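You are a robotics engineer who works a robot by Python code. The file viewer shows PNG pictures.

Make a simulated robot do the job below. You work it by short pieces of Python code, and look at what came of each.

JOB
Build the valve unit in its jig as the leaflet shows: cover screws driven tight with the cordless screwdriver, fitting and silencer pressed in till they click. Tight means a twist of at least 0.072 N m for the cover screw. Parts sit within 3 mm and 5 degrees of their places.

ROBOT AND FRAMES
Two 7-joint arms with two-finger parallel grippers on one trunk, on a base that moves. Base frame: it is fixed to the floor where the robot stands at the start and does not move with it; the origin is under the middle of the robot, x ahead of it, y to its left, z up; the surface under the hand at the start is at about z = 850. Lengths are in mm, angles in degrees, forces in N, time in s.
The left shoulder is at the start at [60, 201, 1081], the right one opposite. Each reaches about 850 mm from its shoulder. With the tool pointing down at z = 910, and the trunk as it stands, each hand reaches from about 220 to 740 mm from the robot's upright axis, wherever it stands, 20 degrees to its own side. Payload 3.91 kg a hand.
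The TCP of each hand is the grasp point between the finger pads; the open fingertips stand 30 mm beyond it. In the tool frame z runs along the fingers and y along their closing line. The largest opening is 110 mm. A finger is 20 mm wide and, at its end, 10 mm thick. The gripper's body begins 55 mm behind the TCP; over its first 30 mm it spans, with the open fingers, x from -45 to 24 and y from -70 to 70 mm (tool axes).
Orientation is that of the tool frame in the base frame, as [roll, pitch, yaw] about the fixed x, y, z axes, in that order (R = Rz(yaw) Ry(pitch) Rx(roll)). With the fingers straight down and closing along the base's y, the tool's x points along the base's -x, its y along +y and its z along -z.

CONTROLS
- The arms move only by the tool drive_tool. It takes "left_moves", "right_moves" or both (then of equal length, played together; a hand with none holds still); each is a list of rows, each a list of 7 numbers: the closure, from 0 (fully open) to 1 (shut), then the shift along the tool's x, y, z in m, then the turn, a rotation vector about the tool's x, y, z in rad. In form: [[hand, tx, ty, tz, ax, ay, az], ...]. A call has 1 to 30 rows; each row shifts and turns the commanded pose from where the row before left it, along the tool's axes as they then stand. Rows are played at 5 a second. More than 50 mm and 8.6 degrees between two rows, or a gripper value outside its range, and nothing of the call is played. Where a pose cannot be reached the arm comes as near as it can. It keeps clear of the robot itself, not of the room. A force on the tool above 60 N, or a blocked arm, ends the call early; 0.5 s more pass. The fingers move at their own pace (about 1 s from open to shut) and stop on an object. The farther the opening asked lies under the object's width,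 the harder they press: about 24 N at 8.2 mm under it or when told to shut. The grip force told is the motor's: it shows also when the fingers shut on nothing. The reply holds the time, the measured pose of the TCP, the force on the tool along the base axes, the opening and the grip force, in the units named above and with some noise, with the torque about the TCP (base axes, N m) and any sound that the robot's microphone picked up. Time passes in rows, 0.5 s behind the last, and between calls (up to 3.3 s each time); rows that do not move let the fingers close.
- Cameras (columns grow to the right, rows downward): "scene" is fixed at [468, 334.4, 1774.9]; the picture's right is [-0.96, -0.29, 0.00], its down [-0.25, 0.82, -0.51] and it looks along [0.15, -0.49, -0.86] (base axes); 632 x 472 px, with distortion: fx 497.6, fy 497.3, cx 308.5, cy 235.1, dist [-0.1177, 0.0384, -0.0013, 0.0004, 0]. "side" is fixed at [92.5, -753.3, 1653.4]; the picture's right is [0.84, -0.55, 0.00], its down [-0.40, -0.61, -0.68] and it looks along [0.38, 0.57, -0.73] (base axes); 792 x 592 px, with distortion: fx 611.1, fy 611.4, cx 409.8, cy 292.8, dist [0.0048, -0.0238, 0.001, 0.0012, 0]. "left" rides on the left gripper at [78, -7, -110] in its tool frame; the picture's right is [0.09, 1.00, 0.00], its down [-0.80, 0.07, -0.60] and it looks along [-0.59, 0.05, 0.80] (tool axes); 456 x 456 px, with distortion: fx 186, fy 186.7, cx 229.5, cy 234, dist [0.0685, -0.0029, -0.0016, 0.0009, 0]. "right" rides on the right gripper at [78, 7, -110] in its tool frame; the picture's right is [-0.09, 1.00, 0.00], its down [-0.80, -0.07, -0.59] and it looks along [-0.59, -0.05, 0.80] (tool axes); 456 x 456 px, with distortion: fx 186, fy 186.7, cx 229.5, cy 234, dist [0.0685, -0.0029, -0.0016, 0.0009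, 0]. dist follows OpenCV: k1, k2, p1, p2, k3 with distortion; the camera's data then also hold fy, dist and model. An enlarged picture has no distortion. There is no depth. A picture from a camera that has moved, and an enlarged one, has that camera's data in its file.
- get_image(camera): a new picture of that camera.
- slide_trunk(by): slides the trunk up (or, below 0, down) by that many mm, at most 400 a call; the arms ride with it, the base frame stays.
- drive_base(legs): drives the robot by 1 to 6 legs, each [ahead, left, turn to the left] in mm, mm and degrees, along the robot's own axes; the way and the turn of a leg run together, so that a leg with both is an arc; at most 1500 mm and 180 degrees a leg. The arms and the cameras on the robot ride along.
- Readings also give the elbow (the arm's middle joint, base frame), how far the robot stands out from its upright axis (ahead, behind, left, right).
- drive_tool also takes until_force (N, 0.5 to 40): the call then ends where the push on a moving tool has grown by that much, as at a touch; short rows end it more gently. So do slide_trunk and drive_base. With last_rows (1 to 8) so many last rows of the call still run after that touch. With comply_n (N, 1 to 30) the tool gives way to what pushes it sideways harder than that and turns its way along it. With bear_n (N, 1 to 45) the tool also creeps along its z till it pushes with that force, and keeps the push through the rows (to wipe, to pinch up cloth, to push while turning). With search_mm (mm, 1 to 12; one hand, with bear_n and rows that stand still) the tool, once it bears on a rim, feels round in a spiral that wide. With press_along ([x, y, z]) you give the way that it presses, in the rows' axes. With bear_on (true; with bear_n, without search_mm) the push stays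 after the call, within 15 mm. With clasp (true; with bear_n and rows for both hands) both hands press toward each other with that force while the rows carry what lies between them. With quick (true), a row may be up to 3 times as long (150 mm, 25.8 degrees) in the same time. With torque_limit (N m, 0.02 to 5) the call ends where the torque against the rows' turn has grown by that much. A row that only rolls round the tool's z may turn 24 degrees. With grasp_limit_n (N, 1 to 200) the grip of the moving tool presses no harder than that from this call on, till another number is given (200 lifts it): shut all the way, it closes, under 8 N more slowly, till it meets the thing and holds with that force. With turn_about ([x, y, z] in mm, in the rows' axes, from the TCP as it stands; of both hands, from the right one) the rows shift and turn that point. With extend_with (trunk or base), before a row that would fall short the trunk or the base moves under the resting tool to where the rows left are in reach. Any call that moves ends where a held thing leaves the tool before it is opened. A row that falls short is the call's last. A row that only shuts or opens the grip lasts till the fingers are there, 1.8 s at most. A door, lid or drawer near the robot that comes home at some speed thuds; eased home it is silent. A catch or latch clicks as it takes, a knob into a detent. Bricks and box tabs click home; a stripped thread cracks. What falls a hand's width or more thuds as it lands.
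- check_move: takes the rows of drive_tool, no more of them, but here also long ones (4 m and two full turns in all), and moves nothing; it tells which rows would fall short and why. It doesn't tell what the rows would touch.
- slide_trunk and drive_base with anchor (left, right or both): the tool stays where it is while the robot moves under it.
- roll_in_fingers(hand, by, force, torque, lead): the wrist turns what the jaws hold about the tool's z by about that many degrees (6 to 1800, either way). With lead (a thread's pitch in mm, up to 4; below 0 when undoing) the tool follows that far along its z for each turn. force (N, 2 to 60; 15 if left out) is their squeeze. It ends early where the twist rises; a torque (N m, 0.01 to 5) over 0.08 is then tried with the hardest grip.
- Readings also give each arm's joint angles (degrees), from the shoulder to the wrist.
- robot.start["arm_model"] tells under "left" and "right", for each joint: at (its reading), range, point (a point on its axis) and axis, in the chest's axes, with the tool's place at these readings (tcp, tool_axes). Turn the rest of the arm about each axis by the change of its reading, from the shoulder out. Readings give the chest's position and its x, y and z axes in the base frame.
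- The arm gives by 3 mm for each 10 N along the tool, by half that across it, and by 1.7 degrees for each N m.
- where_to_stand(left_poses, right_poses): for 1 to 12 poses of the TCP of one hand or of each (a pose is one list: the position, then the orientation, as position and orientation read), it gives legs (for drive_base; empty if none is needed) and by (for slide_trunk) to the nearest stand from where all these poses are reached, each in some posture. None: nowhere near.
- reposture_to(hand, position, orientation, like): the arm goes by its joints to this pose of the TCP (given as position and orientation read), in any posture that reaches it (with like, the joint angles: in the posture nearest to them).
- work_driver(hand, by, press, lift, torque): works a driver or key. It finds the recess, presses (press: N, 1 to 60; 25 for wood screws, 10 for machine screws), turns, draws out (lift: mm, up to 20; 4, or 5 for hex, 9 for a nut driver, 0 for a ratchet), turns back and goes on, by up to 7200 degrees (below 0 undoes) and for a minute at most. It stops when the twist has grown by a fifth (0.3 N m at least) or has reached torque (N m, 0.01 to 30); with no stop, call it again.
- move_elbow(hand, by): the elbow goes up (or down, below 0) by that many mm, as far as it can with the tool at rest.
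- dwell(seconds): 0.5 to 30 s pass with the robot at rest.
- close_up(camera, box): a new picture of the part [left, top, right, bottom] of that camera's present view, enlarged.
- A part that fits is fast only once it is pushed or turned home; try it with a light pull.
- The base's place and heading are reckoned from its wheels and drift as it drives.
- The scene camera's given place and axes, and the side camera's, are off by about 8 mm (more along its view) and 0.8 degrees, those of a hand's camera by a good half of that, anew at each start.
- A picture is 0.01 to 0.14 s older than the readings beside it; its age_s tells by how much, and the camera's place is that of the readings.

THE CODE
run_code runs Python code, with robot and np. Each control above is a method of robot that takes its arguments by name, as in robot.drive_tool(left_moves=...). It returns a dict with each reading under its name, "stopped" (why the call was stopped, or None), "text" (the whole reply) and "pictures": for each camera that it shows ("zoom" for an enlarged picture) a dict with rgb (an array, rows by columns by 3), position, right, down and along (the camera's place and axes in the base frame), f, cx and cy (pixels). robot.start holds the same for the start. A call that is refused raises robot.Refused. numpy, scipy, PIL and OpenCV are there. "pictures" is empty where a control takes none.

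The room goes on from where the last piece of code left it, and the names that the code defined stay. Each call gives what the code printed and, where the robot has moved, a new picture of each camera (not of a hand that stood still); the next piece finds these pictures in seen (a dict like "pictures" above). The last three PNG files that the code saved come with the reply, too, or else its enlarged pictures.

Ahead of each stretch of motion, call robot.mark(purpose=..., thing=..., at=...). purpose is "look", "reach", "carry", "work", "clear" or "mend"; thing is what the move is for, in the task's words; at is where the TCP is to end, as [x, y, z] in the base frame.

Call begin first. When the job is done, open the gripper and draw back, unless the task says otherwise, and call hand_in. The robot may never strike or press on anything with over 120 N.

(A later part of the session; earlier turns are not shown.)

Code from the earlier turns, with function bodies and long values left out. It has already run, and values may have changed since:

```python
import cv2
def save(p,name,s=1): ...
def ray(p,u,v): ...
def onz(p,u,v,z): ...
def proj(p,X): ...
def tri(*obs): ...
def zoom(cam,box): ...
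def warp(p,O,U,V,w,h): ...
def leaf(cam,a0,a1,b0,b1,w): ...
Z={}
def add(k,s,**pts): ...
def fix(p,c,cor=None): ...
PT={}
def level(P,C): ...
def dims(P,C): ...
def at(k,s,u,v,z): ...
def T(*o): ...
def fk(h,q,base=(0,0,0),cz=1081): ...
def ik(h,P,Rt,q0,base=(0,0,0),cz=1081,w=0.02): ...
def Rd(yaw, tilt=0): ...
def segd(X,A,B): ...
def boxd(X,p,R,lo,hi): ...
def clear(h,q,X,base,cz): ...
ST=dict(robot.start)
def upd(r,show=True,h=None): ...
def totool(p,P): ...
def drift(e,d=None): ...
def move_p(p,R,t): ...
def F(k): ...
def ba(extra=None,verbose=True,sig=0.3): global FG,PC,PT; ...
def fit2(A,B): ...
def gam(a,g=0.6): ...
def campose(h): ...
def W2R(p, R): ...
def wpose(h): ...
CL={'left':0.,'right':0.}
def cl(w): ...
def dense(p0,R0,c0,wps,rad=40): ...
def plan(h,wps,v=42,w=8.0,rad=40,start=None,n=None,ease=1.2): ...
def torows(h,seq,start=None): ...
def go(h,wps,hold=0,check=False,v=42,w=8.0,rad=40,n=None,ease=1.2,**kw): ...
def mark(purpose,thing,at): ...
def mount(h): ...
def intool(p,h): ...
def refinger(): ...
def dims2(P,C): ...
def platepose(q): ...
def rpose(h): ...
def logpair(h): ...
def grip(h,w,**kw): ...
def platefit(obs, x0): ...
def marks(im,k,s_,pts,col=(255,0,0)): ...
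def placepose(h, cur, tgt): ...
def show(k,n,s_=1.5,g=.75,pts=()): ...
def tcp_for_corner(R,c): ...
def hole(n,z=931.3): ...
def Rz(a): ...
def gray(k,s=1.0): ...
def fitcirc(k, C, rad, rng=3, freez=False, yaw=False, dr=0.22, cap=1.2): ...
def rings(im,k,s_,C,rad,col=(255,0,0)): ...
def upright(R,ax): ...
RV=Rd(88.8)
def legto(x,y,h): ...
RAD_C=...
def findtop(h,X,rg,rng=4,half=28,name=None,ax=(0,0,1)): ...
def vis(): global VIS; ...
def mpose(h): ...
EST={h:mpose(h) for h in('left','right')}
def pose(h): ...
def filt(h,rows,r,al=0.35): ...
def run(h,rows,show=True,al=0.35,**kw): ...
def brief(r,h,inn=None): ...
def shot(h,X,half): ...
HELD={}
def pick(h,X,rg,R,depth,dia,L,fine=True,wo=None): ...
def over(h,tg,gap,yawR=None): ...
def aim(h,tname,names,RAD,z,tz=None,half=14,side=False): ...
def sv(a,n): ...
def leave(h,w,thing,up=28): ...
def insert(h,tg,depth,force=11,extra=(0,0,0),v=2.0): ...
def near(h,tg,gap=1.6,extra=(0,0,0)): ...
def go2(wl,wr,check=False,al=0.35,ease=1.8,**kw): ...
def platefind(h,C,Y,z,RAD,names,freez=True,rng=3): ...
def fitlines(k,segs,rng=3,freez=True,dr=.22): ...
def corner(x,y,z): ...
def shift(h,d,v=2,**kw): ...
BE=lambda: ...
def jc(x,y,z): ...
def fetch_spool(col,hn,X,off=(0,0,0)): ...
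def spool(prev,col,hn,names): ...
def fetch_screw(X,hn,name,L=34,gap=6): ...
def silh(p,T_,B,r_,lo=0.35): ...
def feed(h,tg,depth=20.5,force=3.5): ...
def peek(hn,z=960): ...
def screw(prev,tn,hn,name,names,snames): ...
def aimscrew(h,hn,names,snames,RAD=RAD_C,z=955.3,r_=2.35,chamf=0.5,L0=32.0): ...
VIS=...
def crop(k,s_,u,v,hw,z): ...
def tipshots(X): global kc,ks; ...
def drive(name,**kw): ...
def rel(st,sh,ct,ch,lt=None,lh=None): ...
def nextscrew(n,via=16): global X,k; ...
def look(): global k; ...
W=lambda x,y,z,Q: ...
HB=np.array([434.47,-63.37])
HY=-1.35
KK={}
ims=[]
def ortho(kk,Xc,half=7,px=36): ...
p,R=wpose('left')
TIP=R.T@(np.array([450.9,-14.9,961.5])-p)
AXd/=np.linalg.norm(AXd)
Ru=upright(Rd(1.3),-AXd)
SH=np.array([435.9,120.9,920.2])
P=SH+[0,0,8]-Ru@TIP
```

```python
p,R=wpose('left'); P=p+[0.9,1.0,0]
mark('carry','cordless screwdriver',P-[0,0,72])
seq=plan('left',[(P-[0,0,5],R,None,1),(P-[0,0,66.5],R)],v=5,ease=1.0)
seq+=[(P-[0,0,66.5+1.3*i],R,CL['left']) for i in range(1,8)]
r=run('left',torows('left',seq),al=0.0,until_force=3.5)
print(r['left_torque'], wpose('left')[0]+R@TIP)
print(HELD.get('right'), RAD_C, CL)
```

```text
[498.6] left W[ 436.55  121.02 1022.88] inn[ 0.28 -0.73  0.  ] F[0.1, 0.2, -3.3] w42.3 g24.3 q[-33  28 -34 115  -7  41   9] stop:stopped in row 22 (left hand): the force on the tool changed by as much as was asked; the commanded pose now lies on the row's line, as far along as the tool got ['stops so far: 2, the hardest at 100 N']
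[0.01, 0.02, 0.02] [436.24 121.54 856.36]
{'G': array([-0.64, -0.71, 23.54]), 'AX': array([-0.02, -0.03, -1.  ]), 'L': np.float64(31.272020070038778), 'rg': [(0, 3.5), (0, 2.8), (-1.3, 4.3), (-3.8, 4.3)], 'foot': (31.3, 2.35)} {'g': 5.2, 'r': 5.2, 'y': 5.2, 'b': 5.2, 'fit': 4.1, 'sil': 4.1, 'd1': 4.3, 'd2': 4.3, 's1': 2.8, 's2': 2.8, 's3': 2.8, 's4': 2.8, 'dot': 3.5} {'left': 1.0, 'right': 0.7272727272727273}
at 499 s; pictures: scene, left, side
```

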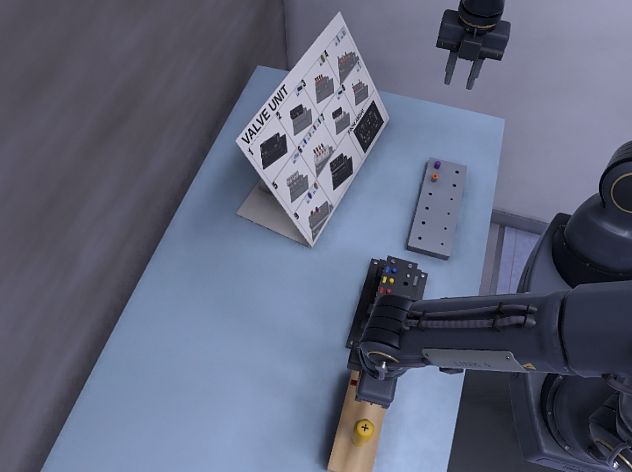

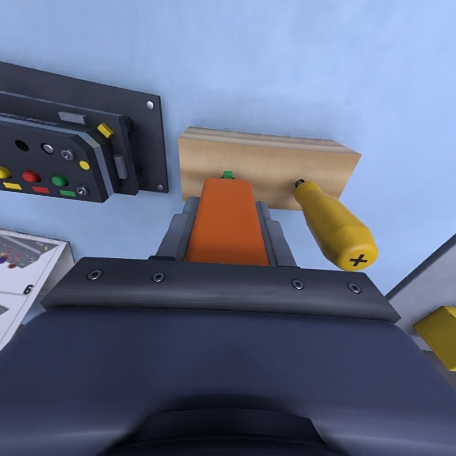

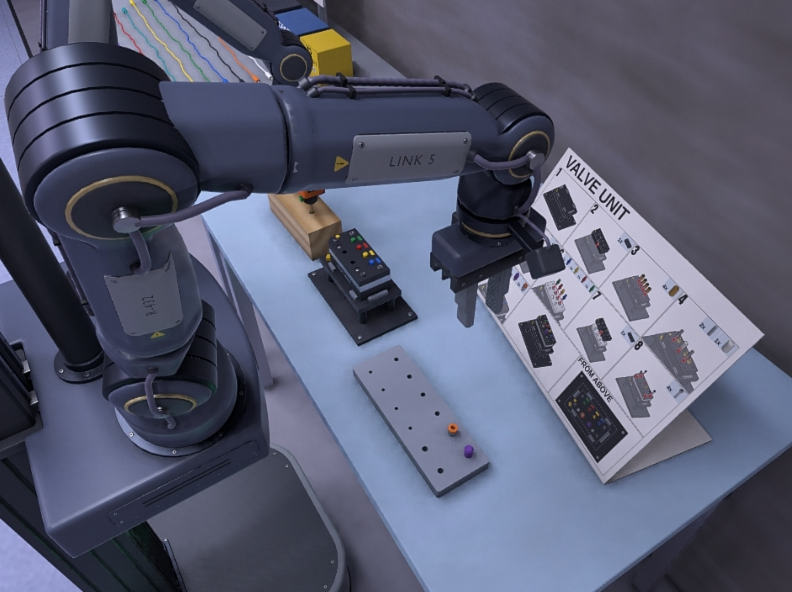

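```python
EST['right']=mpose('right'); print(wpose('right'), rpose('right')[0], ST['right_joint angles'])
kA=shot('side',np.array([PT['orange'],PT['purple']]),14); show(kA,'s.png',1.3,.7)
kB=shot('scene',np.array([PT['orange'],PT['purple']]),10); show(kB,'c.png',1.5,.7)
z=robot.close_up(camera='scene',box=[290,180,345,240])['pictures']['zoom']['rgb']; sv(cv2.resize(gam(z,.8),None,fx=1.6,fy=1.6,interpolation=cv2.INTER_CUBIC),'l.png')
```

```text
(array([ 410.63, -411.82, 1171.6 ]), array([[-0.02, -1.  ,  0.  ],
       [-1.  ,  0.02,  0.  ],
       [-0.  , -0.  , -1.  ]])) [ 411.8 -409.5 1170.7] [21.9, 3.8, 14.0, 100.2, -21.5, 74.2, -91.5]
at 499 s; pictures: s.png, c.png, l.png
```

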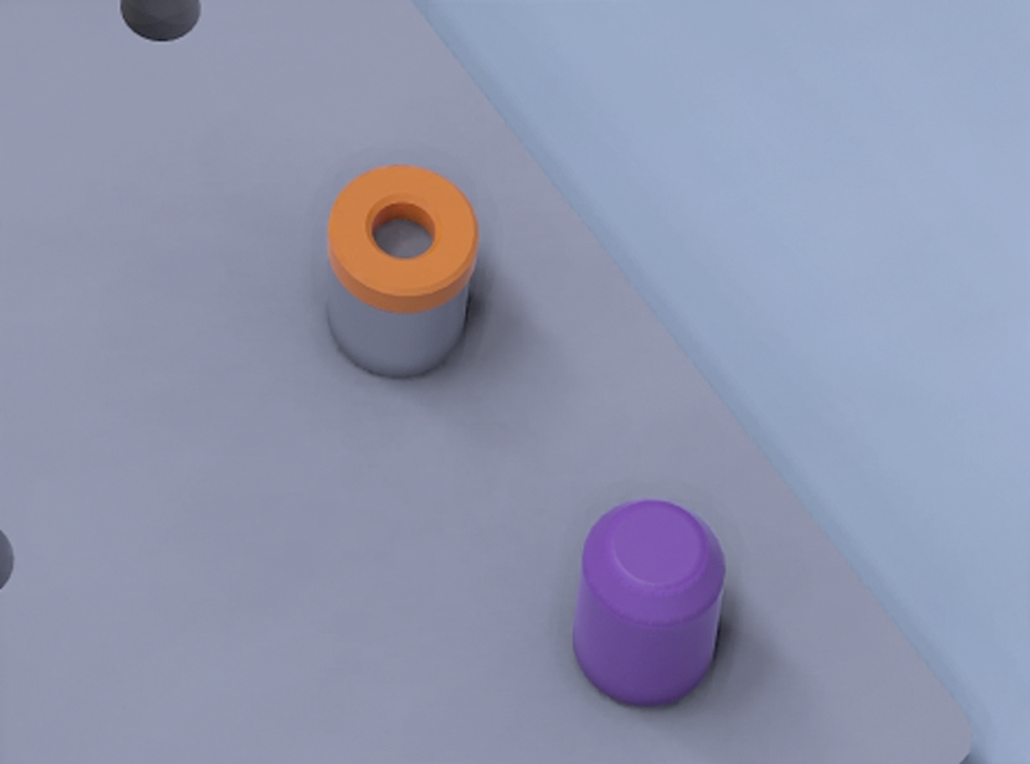

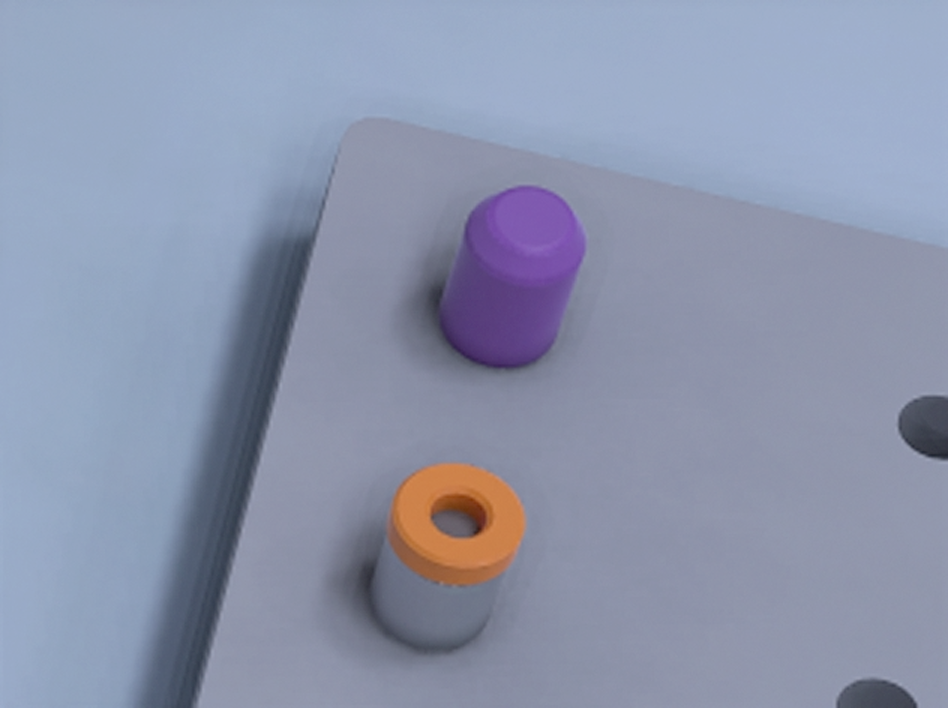

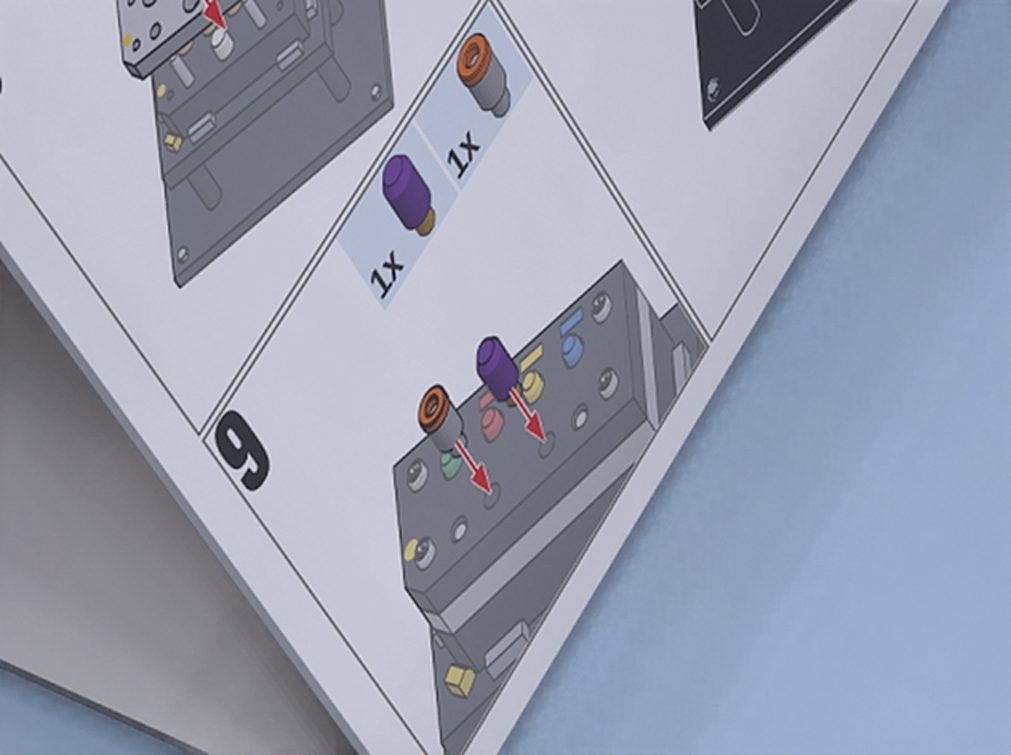

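```python
XO,e=T((kA,1.3,403,229),(kB,1.5,459,514)); XP,e2=T((kA,1.3,656,545),(kB,1.5,530,219)); print(XO,e,XP,e2)
d=lambda a,b,z:np.linalg.norm(at(kA,1.3,*a,z)-at(kA,1.3,*b,z))/2
print('collar r',d((328,236),(479,236),XO[2]-1),'bore r',d((371,230),(435,230),XO[2]-.5),d((364,229),(442,229),XO[2]),'body r',d((328,312),(467,312),871))
print('sil r',d((583,568),(725,568),XP[2]-3),'top r',d((610,545),(703,545),XP[2]),'low',d((574,640),(716,640),871))
for z in(869,870,871): print(z,at(kA,1.3,398,315,z),at(kA,1.3,645,641,z))
RG_O=[(0,6.4),(-0.5,3.0),(-0.7,7.0),(-3.0,7.0)]; RG_P=[(0,4.2),(-3.2,6.5)]
im=gam(cv2.resize(Z[kA]['rgb'],None,fx=1.3,fy=1.3),.7)
rings(im,kA,1.3,[XO+[0,0,a] for a,_ in RG_O],[b for _,b in RG_O]); rings(im,kA,1.3,[XP+[0,0,a] for a,_ in RG_P],[b for _,b in RG_P]); sv(im,'s.png')
```

```text
[ 401.08 -393.99  885.79] [0.08, 0.08] [ 400.33 -433.86  887.86] [0.06, 0.06]
collar r 7.017446977382058 bore r 2.973842878251182 3.62233519744871 body r 6.5333709517516425
sil r 6.422648000379876 top r 4.197907883241137 low 6.499602108490489
869 [ 402.06 -393.46  869.  ] [ 401.19 -433.37  869.  ]
870 [ 401.67 -393.92  870.  ] [ 400.8  -433.77  870.  ]
871 [ 401.27 -394.37  871.  ] [ 400.41 -434.18  871.  ]
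at 499 s; pictures: s.png
```

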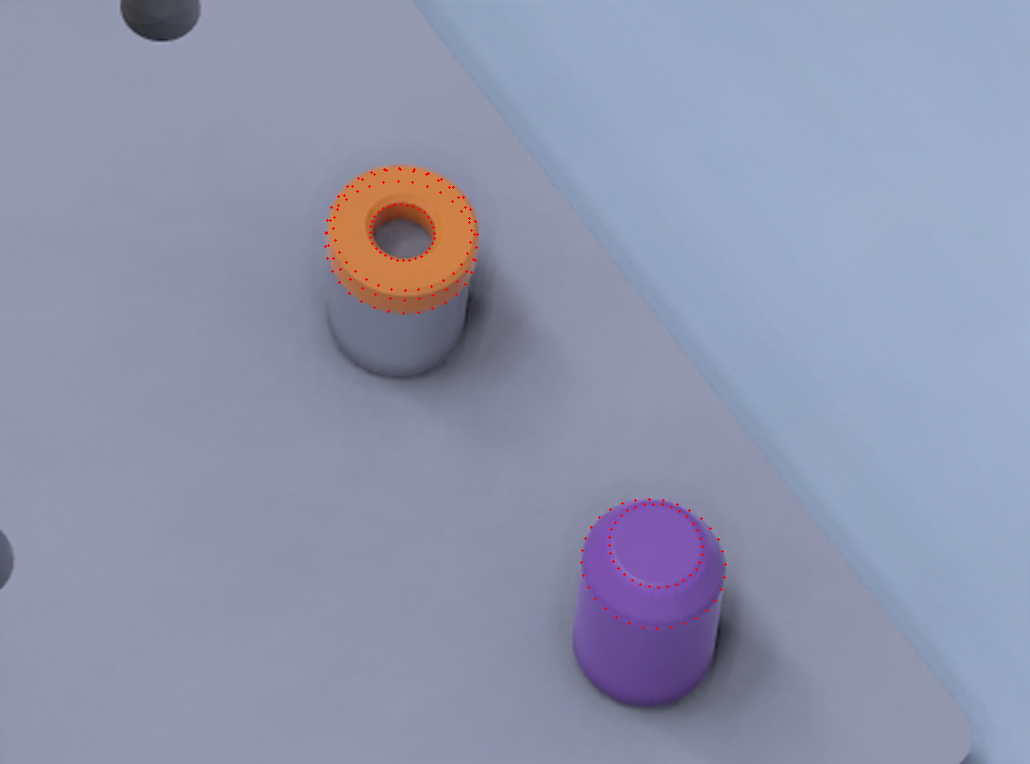

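```python
p,R=wpose('left'); mark('clear','cordless screwdriver',[440,255,1150])
r=grip('left',58)
PH=XO+[0.5,-1.5,30+14]
mark('reach','fitting',XO+[0,0,21])
wl=[(np.array([p[0]-1,p[1],1135.]),Rd(1.3),None,14),(np.array([440,255,1155.]),Rd(1.3))]
wr=[(PH+[0,0,50],RV,cl(26),25),(PH,RV)]
r=go2(wl,wr)
VIS.clear(); X1,s1=findtop('right',XO+[0.5,-1.5,0],RG_O[1:],rng=4); print(X1,s1); vis()
```

```text
[500.0] left W[ 436.62  120.72 1023.03] inn[ 0.21 -0.88  0.43] F[-0.05, -0.02, -0.95] w58.5 g0.1 q[-33  28 -34 115  -7  41   9] stop:None ['stops so far: 2, the hardest at 100 N']
[502.6] left W[ 438.93  254.72 1154.16] inn[-3.04 -0.81 -2.4 ] F[-0.1, -0.4, 0.3] w58.5 g0.1 q[-28  10 -41  99 -14  69  -6] stop:None ['stops so far: 2, the hardest at 100 N']
[502.6] right W[ 401.5  -396.07  930.26] inn[-0.22 -1.67  1.35] F[-0.1, -0.7, 0.6] w26.1 g0.0 q[ 23  29   3 118 -41  32 -74] stop:None ['stops so far: 2, the hardest at 100 N']
[ 401.23 -396.63  885.79] 0.796486758837411
at 503 s; pictures: scene, right, left, side, v.png
```

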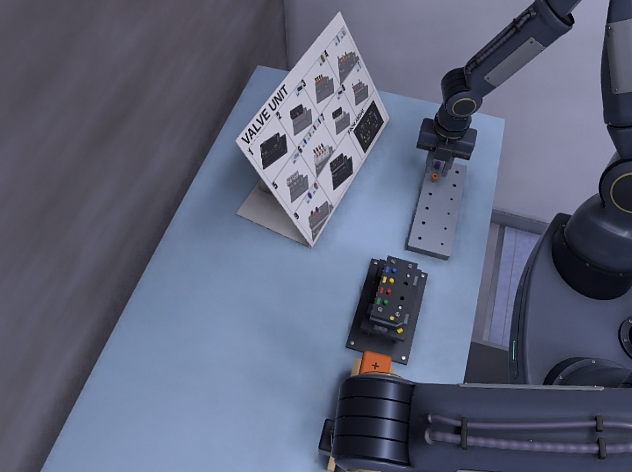

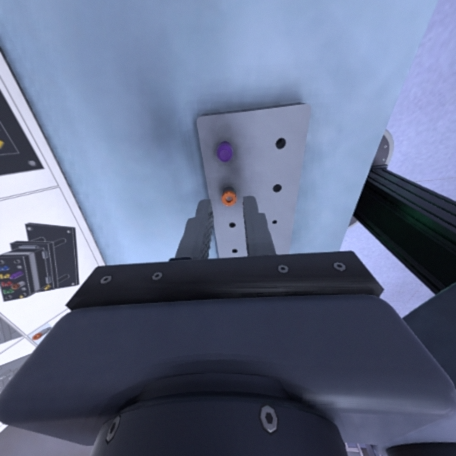

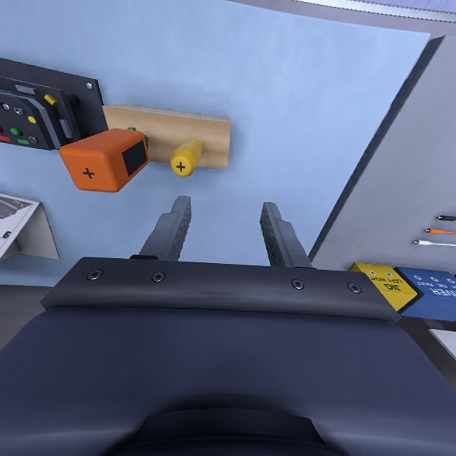

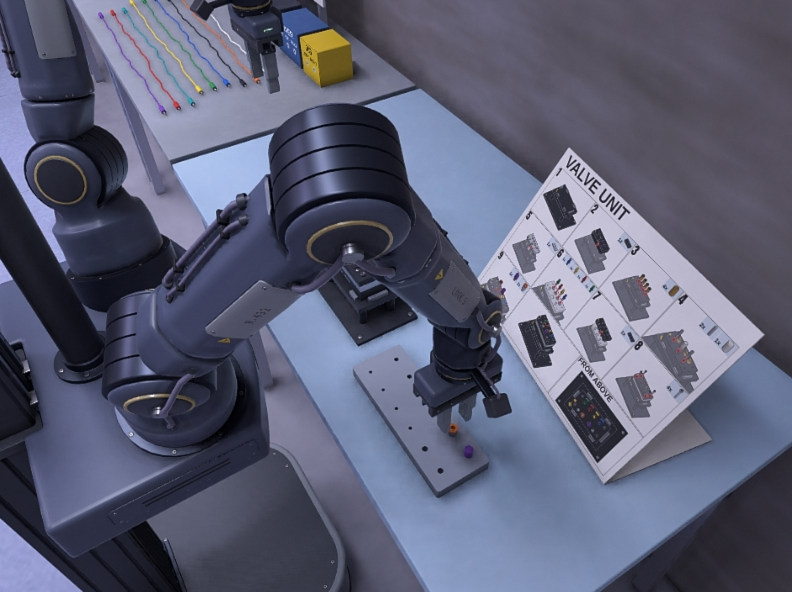

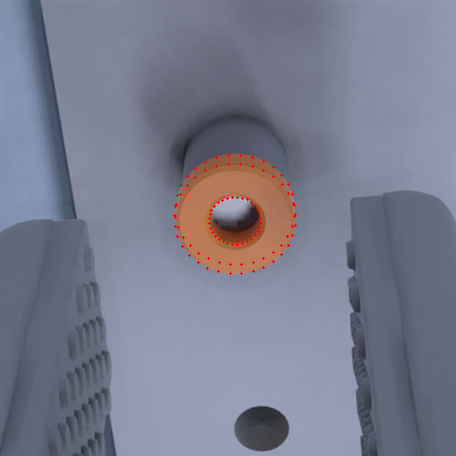

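```python
VIS.clear(); RG_O=[(-0.5,3.0),(-0.7,7.0),(-3.0,7.0)]
mark('reach','fitting',X1+[0,0,20])
r=pick('right',X1+[0,0.3,0],RG_O,RV,10,14,25.5); vis()
```

```text
[503.7] right W[ 401.72 -395.96  905.96] inn[1.4  1.07 0.49] F[0.0, 0.6, 1.0] w26.1 g0.1 q[ 22  34   1 118 -44  28 -71] stop:None ['stops so far: 2, the hardest at 100 N']
before closing, top in tool [-0.16  0.45 20.17] 0.78
[504.4] right W[ 401.86 -395.85  906.18] inn[0.39 0.32 0.65] F[0.09, 0.09, 0.59] w13.2 g24.0 q[ 23  34   1 118 -44  28 -72] stop:None ['stops so far: 2, the hardest at 100 N']
held top in tool [ 0.08 -0.74 20.4 ] 0.76
at 504 s; pictures: scene, right, side, v.png
```

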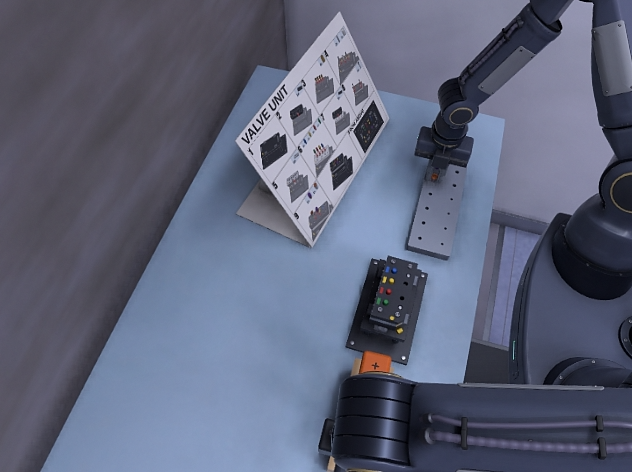

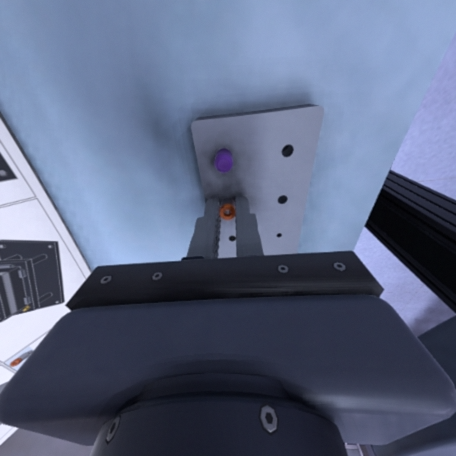

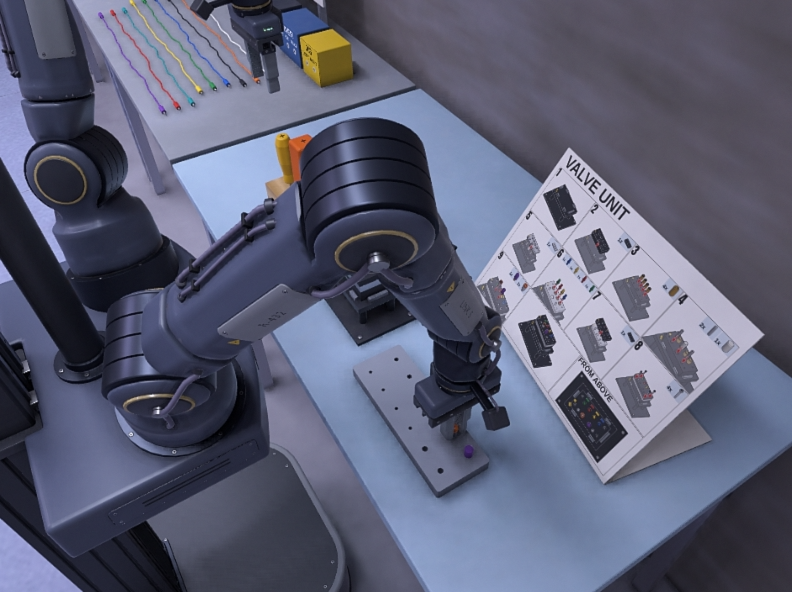

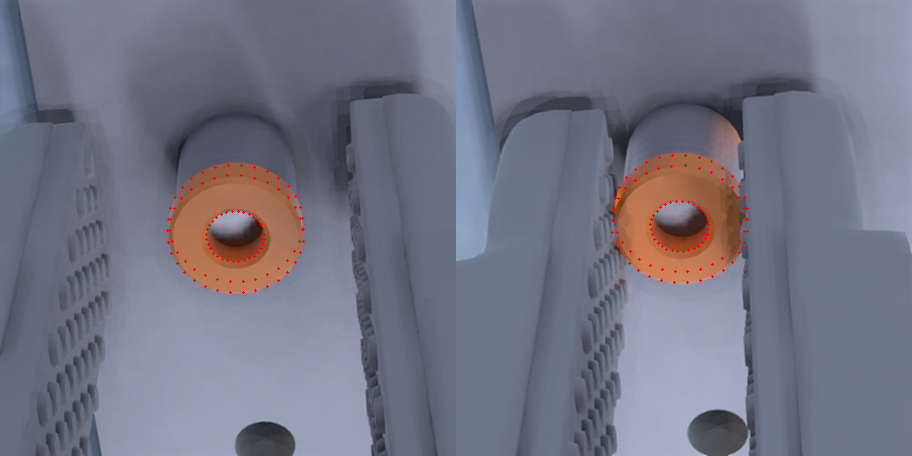

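```python
c,y_,s_=platefind('scene',HB,HY,955.3,RAD_C,['fit','sil','d1','d2'],freez=False); print(c,y_,s_); HB=c[:2]; HY=y_
tg=hole('fit',955.3)+[1.6,-1.3,0]; HELD['right']['foot']=(25.5,3.3)
P,R=over('right',tg,9); p,R0=wpose('right'); mark('carry','fitting',P-[0,0,19])
r=go('right',[(p+[0,0,26],R0,None,8),(np.array([p[0]+4,p[1]+70,P[2]+14]),R,None,45),(P+[0,0,18],R,None,16),(P,R)],v=36)
tg=aim('right','fit',['sil','d2','y','b','r'],RAD_C,955.3,side='scene')
```

```text
[434.26 -63.45 955.3 ] -1.5458654145356014 0.96
[507.7] right W[ 418.74  -48.63 1010.4 ] inn[-2.31  1.69  0.57] F[0.6, -0.1, 0.0] w13.2 g23.8 q[-24  44  16 104 -35  52 -26] stop:None ['stops so far: 2, the hardest at 100 N']
holes [ 2.91 -1.71  0.76  0.  ] 0.95 held moved [0.01 0.02] 0.79 foot-target [-2.03  1.07  8.44]
at 508 s; pictures: scene, right, side, aim.png
```

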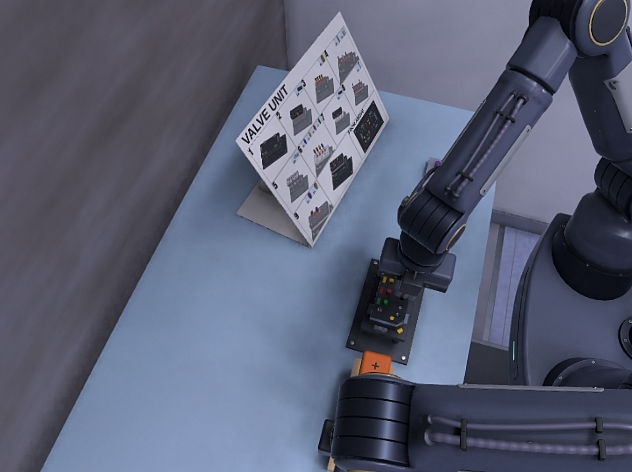

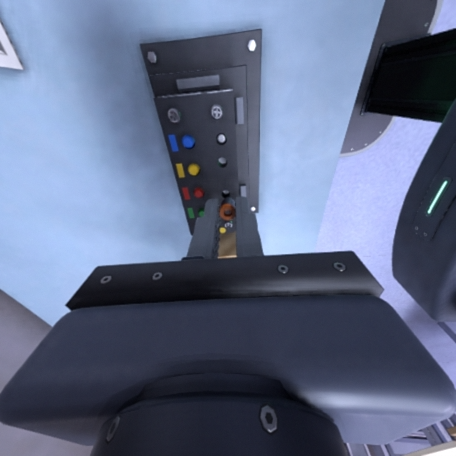

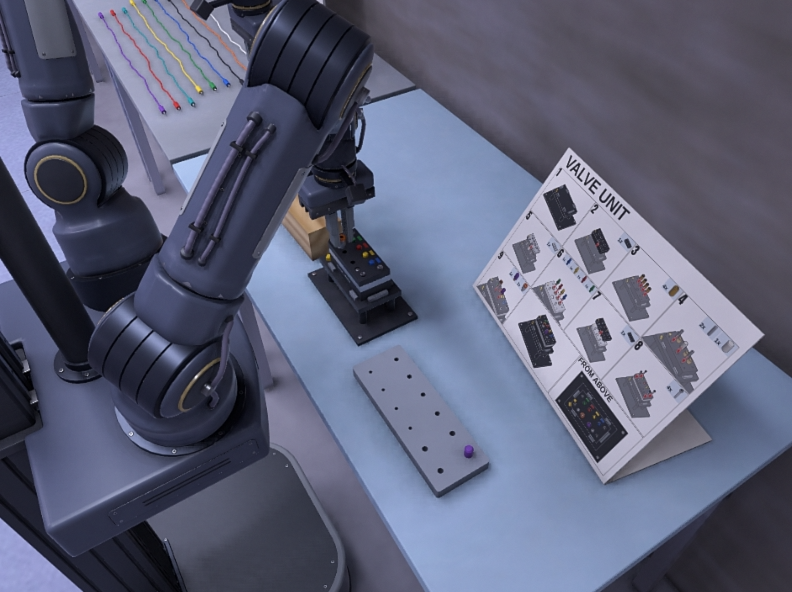

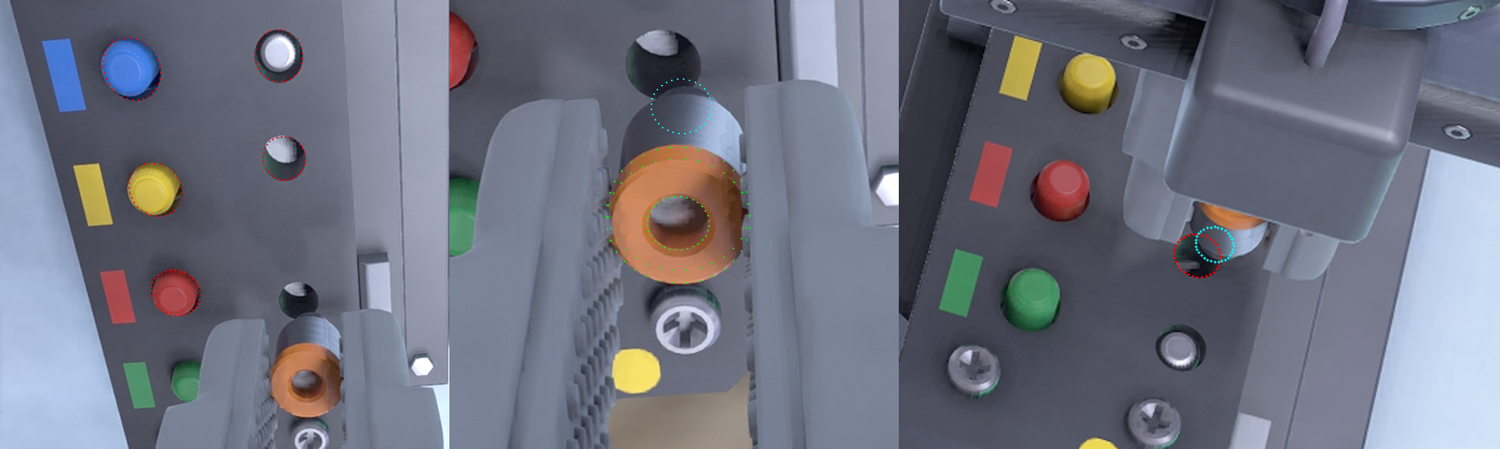

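```python
H=HELD['right']; p,R=wpose('right'); top=p+R@H['G']; off=tg-hole('fit',955.3); topw=top-off
def sideview(topw,L,rg,hn):
    kk=shot('side',np.array([topw+[0,0,3],hole(hn,950)]),7); im=gam(cv2.resize(Z[kk]['rgb'],None,fx=1.4,fy=1.4,interpolation=cv2.INTER_CUBIC),.7); raw=im.copy()
    o=np.array([.2,.8,0]); rings(im,kk,1.4,[topw+o+[0,0,a] for a,_ in rg],[b for _,b in rg]); rings(im,kk,1.4,[topw+o-[0,0,L]],[3.3],(0,255,255)); rings(im,kk,1.4,[hole(hn,955.3)+o],[4.1],(0,255,0))
    w=im.shape[1]; sv(np.hstack([raw[:,w//4:3*w//4],im[:,w//4:3*w//4]]),'s.png'); return kk
kk=sideview(topw,25.5,RG_O+[(-15.5,6.5)],'fit')
```

```text
at 508 s; pictures: s.png
```

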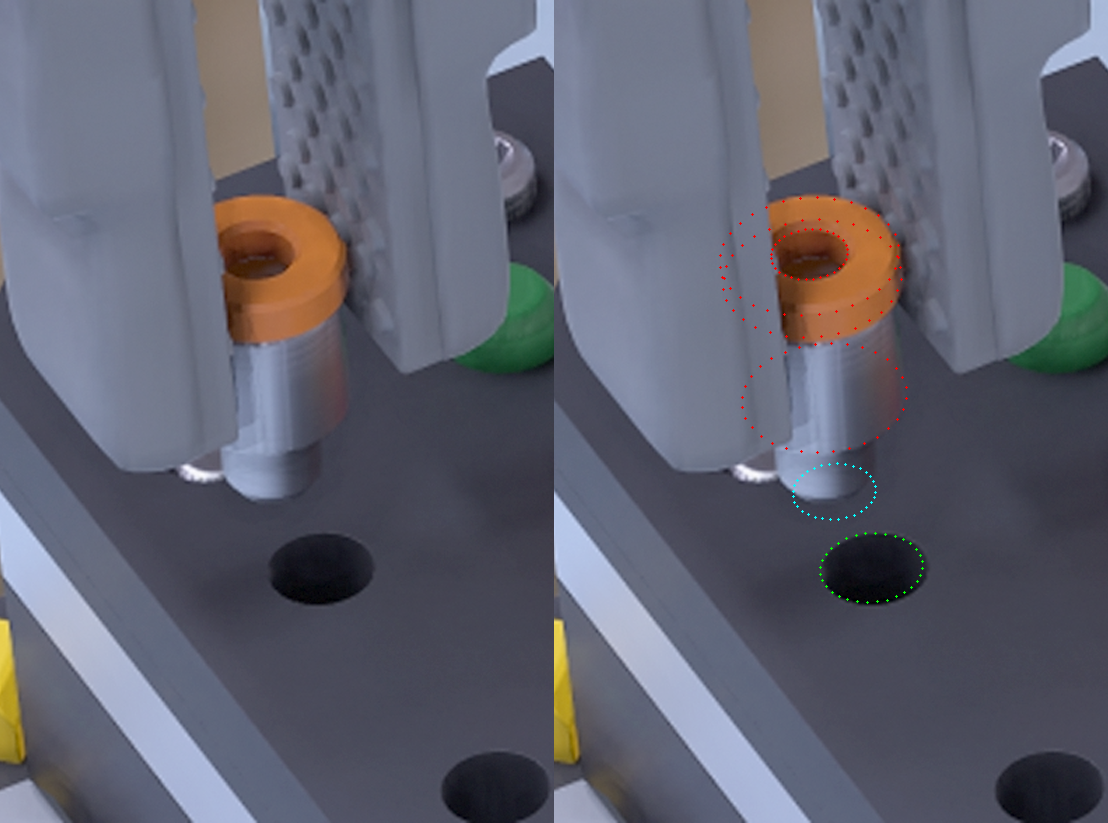

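```python
H['L']=23.7; H['foot']=(23.7,2.9)
r=near('right',tg,2.0,extra=(0.2,0.2,0))
tg=aim('right','fit',['sil','d2','y','b','r'],RAD_C,955.3)
p,R=wpose('right'); top=p+R@H['G']; topw=top-(tg-hole('fit',955.3)); kk=sideview(topw,23.7,RG_O+[(-15.5,6.5)],'fit')
```

```text
[509.2] right W[ 421.05  -49.47 1002.16] inn[-0.32  1.27  0.08] F[-1.3, -0.4, -0.7] w13.2 g23.9 q[-24  45  15 103 -36  51 -26] stop:None ['stops so far: 2, the hardest at 100 N']
holes [ 1.4  -2.48  0.57 -0.06] 0.96 held moved [ 0.02 -0.01] 0.8 foot-target [1.69 0.95 2.19]
at 509 s; pictures: scene, right, side, aim.png, s.png
```

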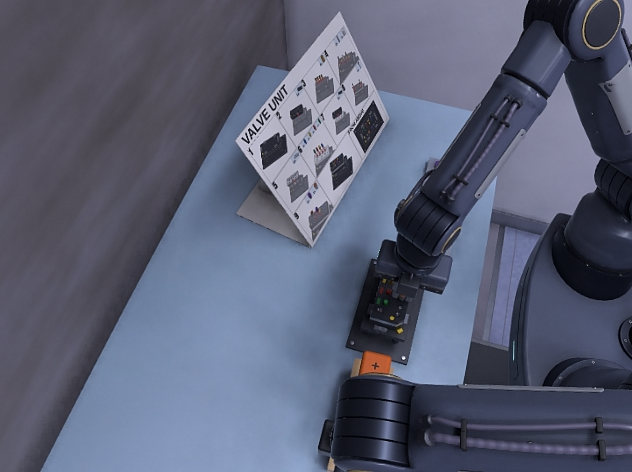

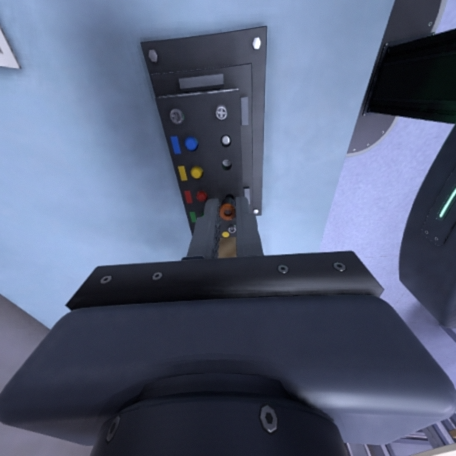

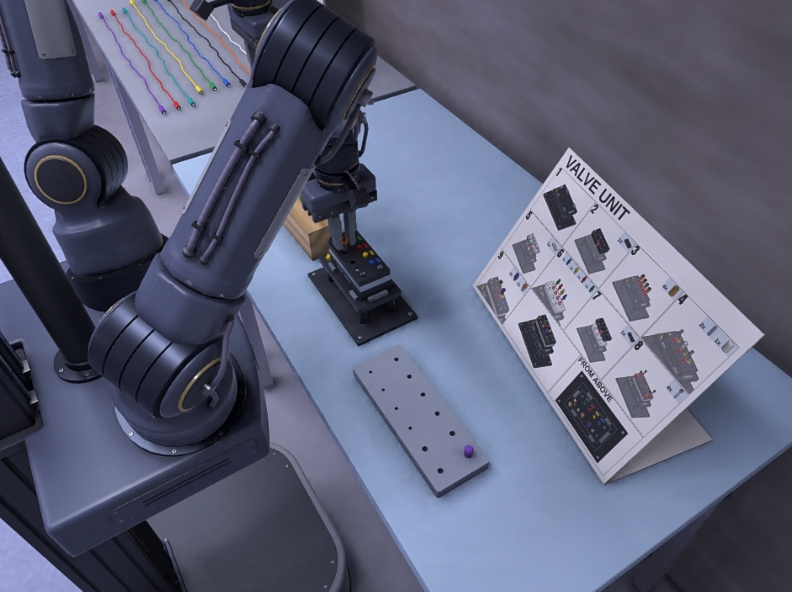

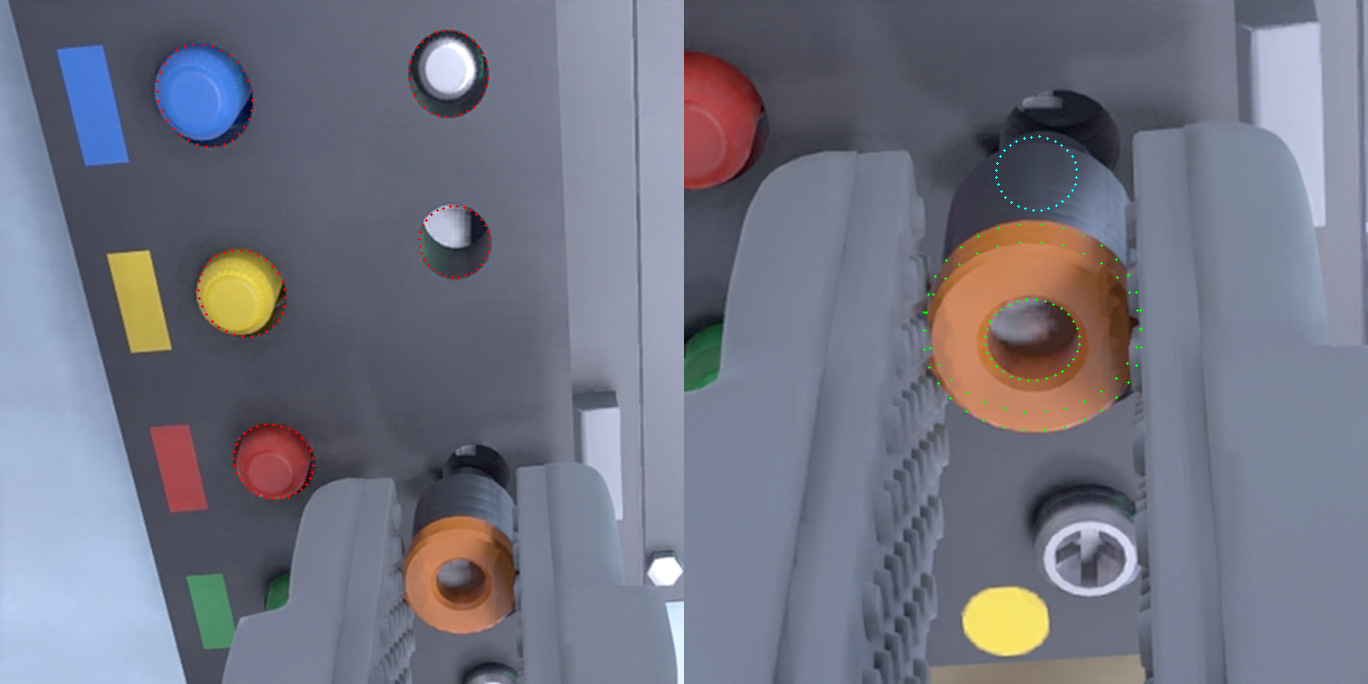

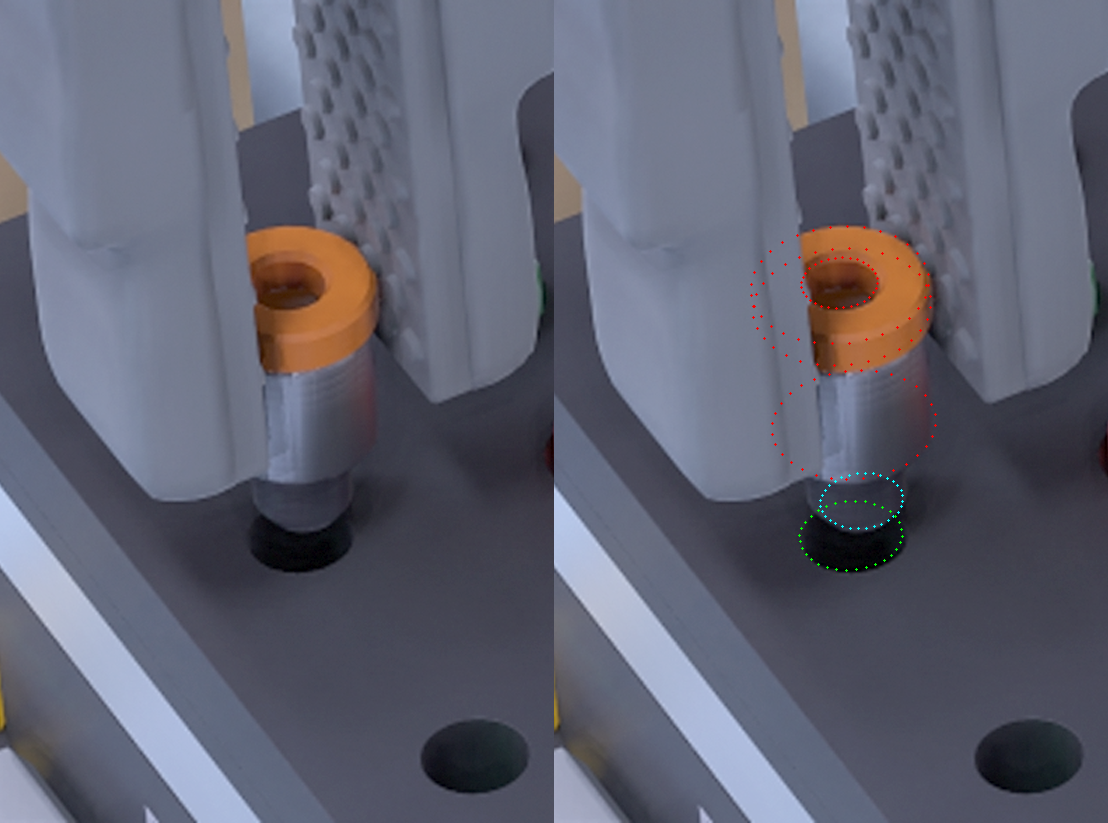

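```python
P,R=over('right',tg,0); mark('work','fitting',P-[0,0,8.2])
r,dep=insert('right',tg,8.2,force=10,extra=(0.1,0.3,0),v=1.5)
kk=sideview(hole('fit',955.3+15.5),23.7,RG_O+[(-15.5,6.5)],'fit')
```

```text
[511.6] right W[419.46 -50.11 989.77] inn[-1.46  0.04  3.31] F[-0.5, -1.4, 8.3] w13.2 g23.7 q[-24  46  15 104 -37  49 -25] stop:None ['heard: snap', 'stops so far: 2, the hardest at 100 N']
foot - rim [ 0.1   0.3  -7.71]
at 512 s; pictures: scene, right, side, s.png
```

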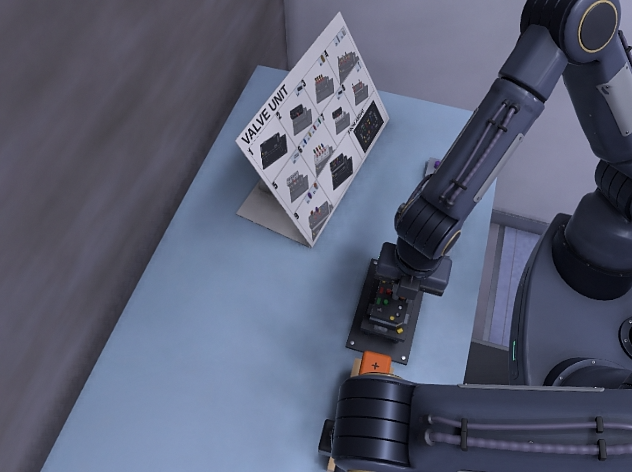

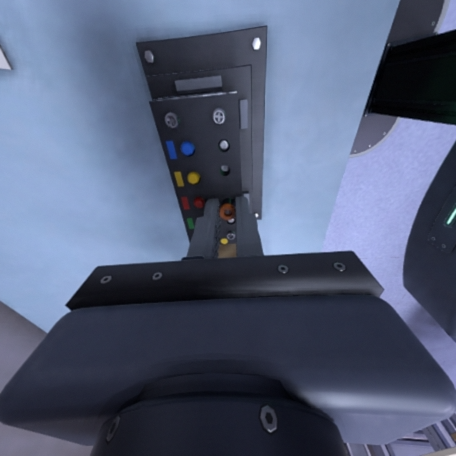

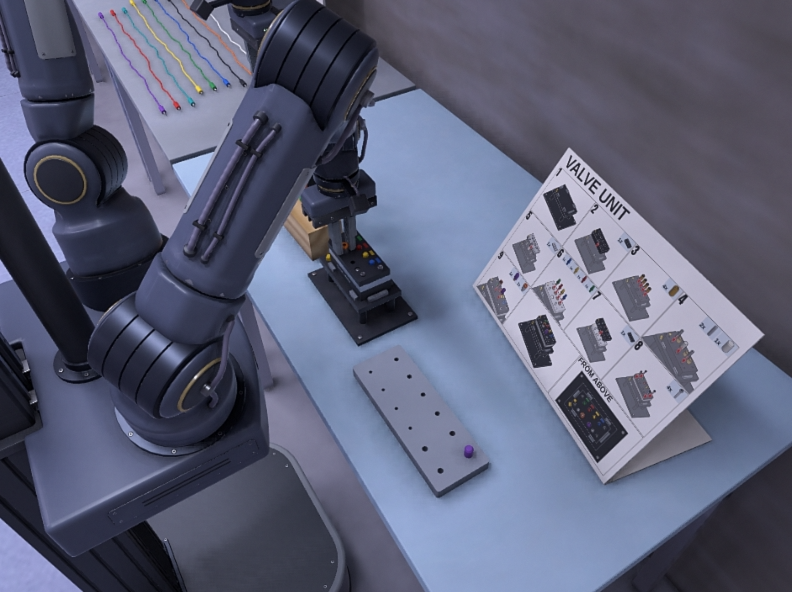

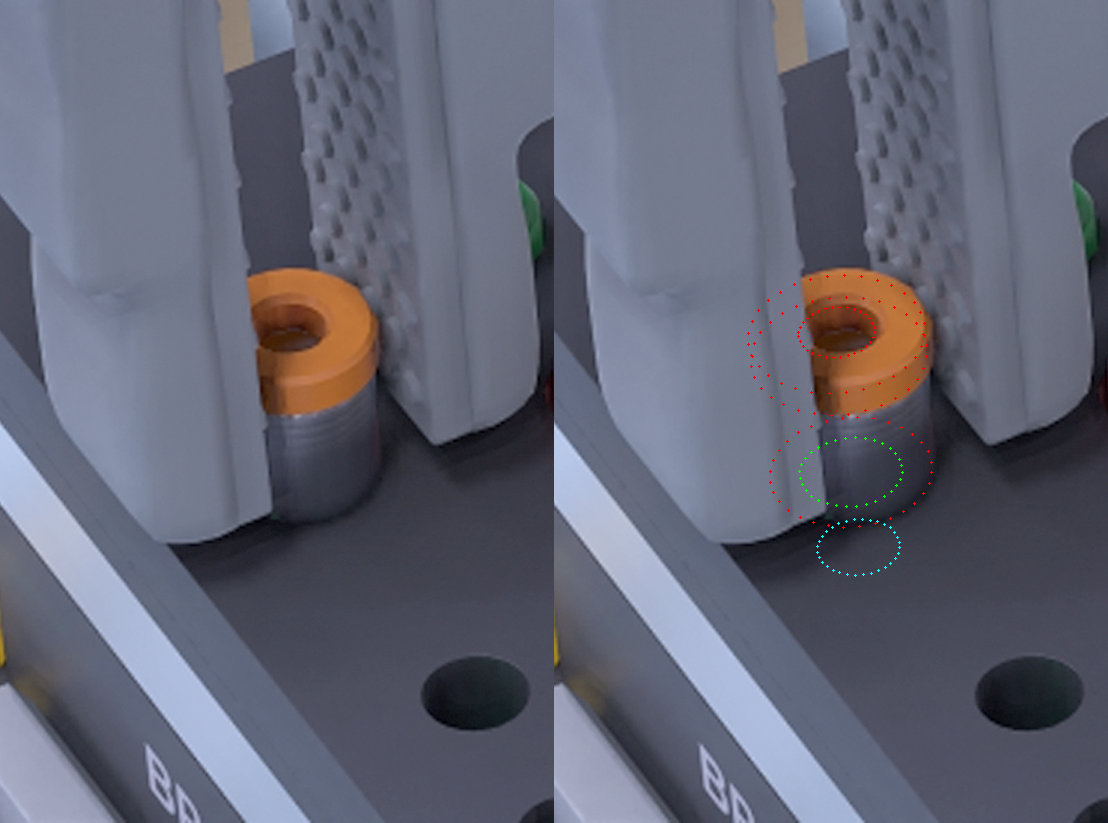

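```python
def presspull(thing,down,up):
    p,R=wpose('right'); mark('work',thing,p+[0,0,up-down]); c=CL['right']
    rows=[[c,0,0,down/2000,0,0,0]]*2*(down>0)+[[c,0,0,0,0,0,0]]*(down>0)+[[c,0,0,-up/3000,0,0,0]]*3+[[c,0,0,0,0,0,0]]*3
    return run('right',rows,al=0.0)
r=presspull('fitting',2.0,5.5)
kk=sideview(hole('fit',955.3+15.5),23.7,RG_O+[(-15.5,6.5)],'fit')
```

```text
[513.5] right W[419.47 -50.11 993.27] inn[-1.48  0.24 -0.21] F[-0.52, -1.19, -1.29] w13.2 g24.0 q[-24  46  15 104 -37  49 -25] stop:None ['stops so far: 2, the hardest at 100 N']
at 514 s; pictures: scene, side, s.png
```

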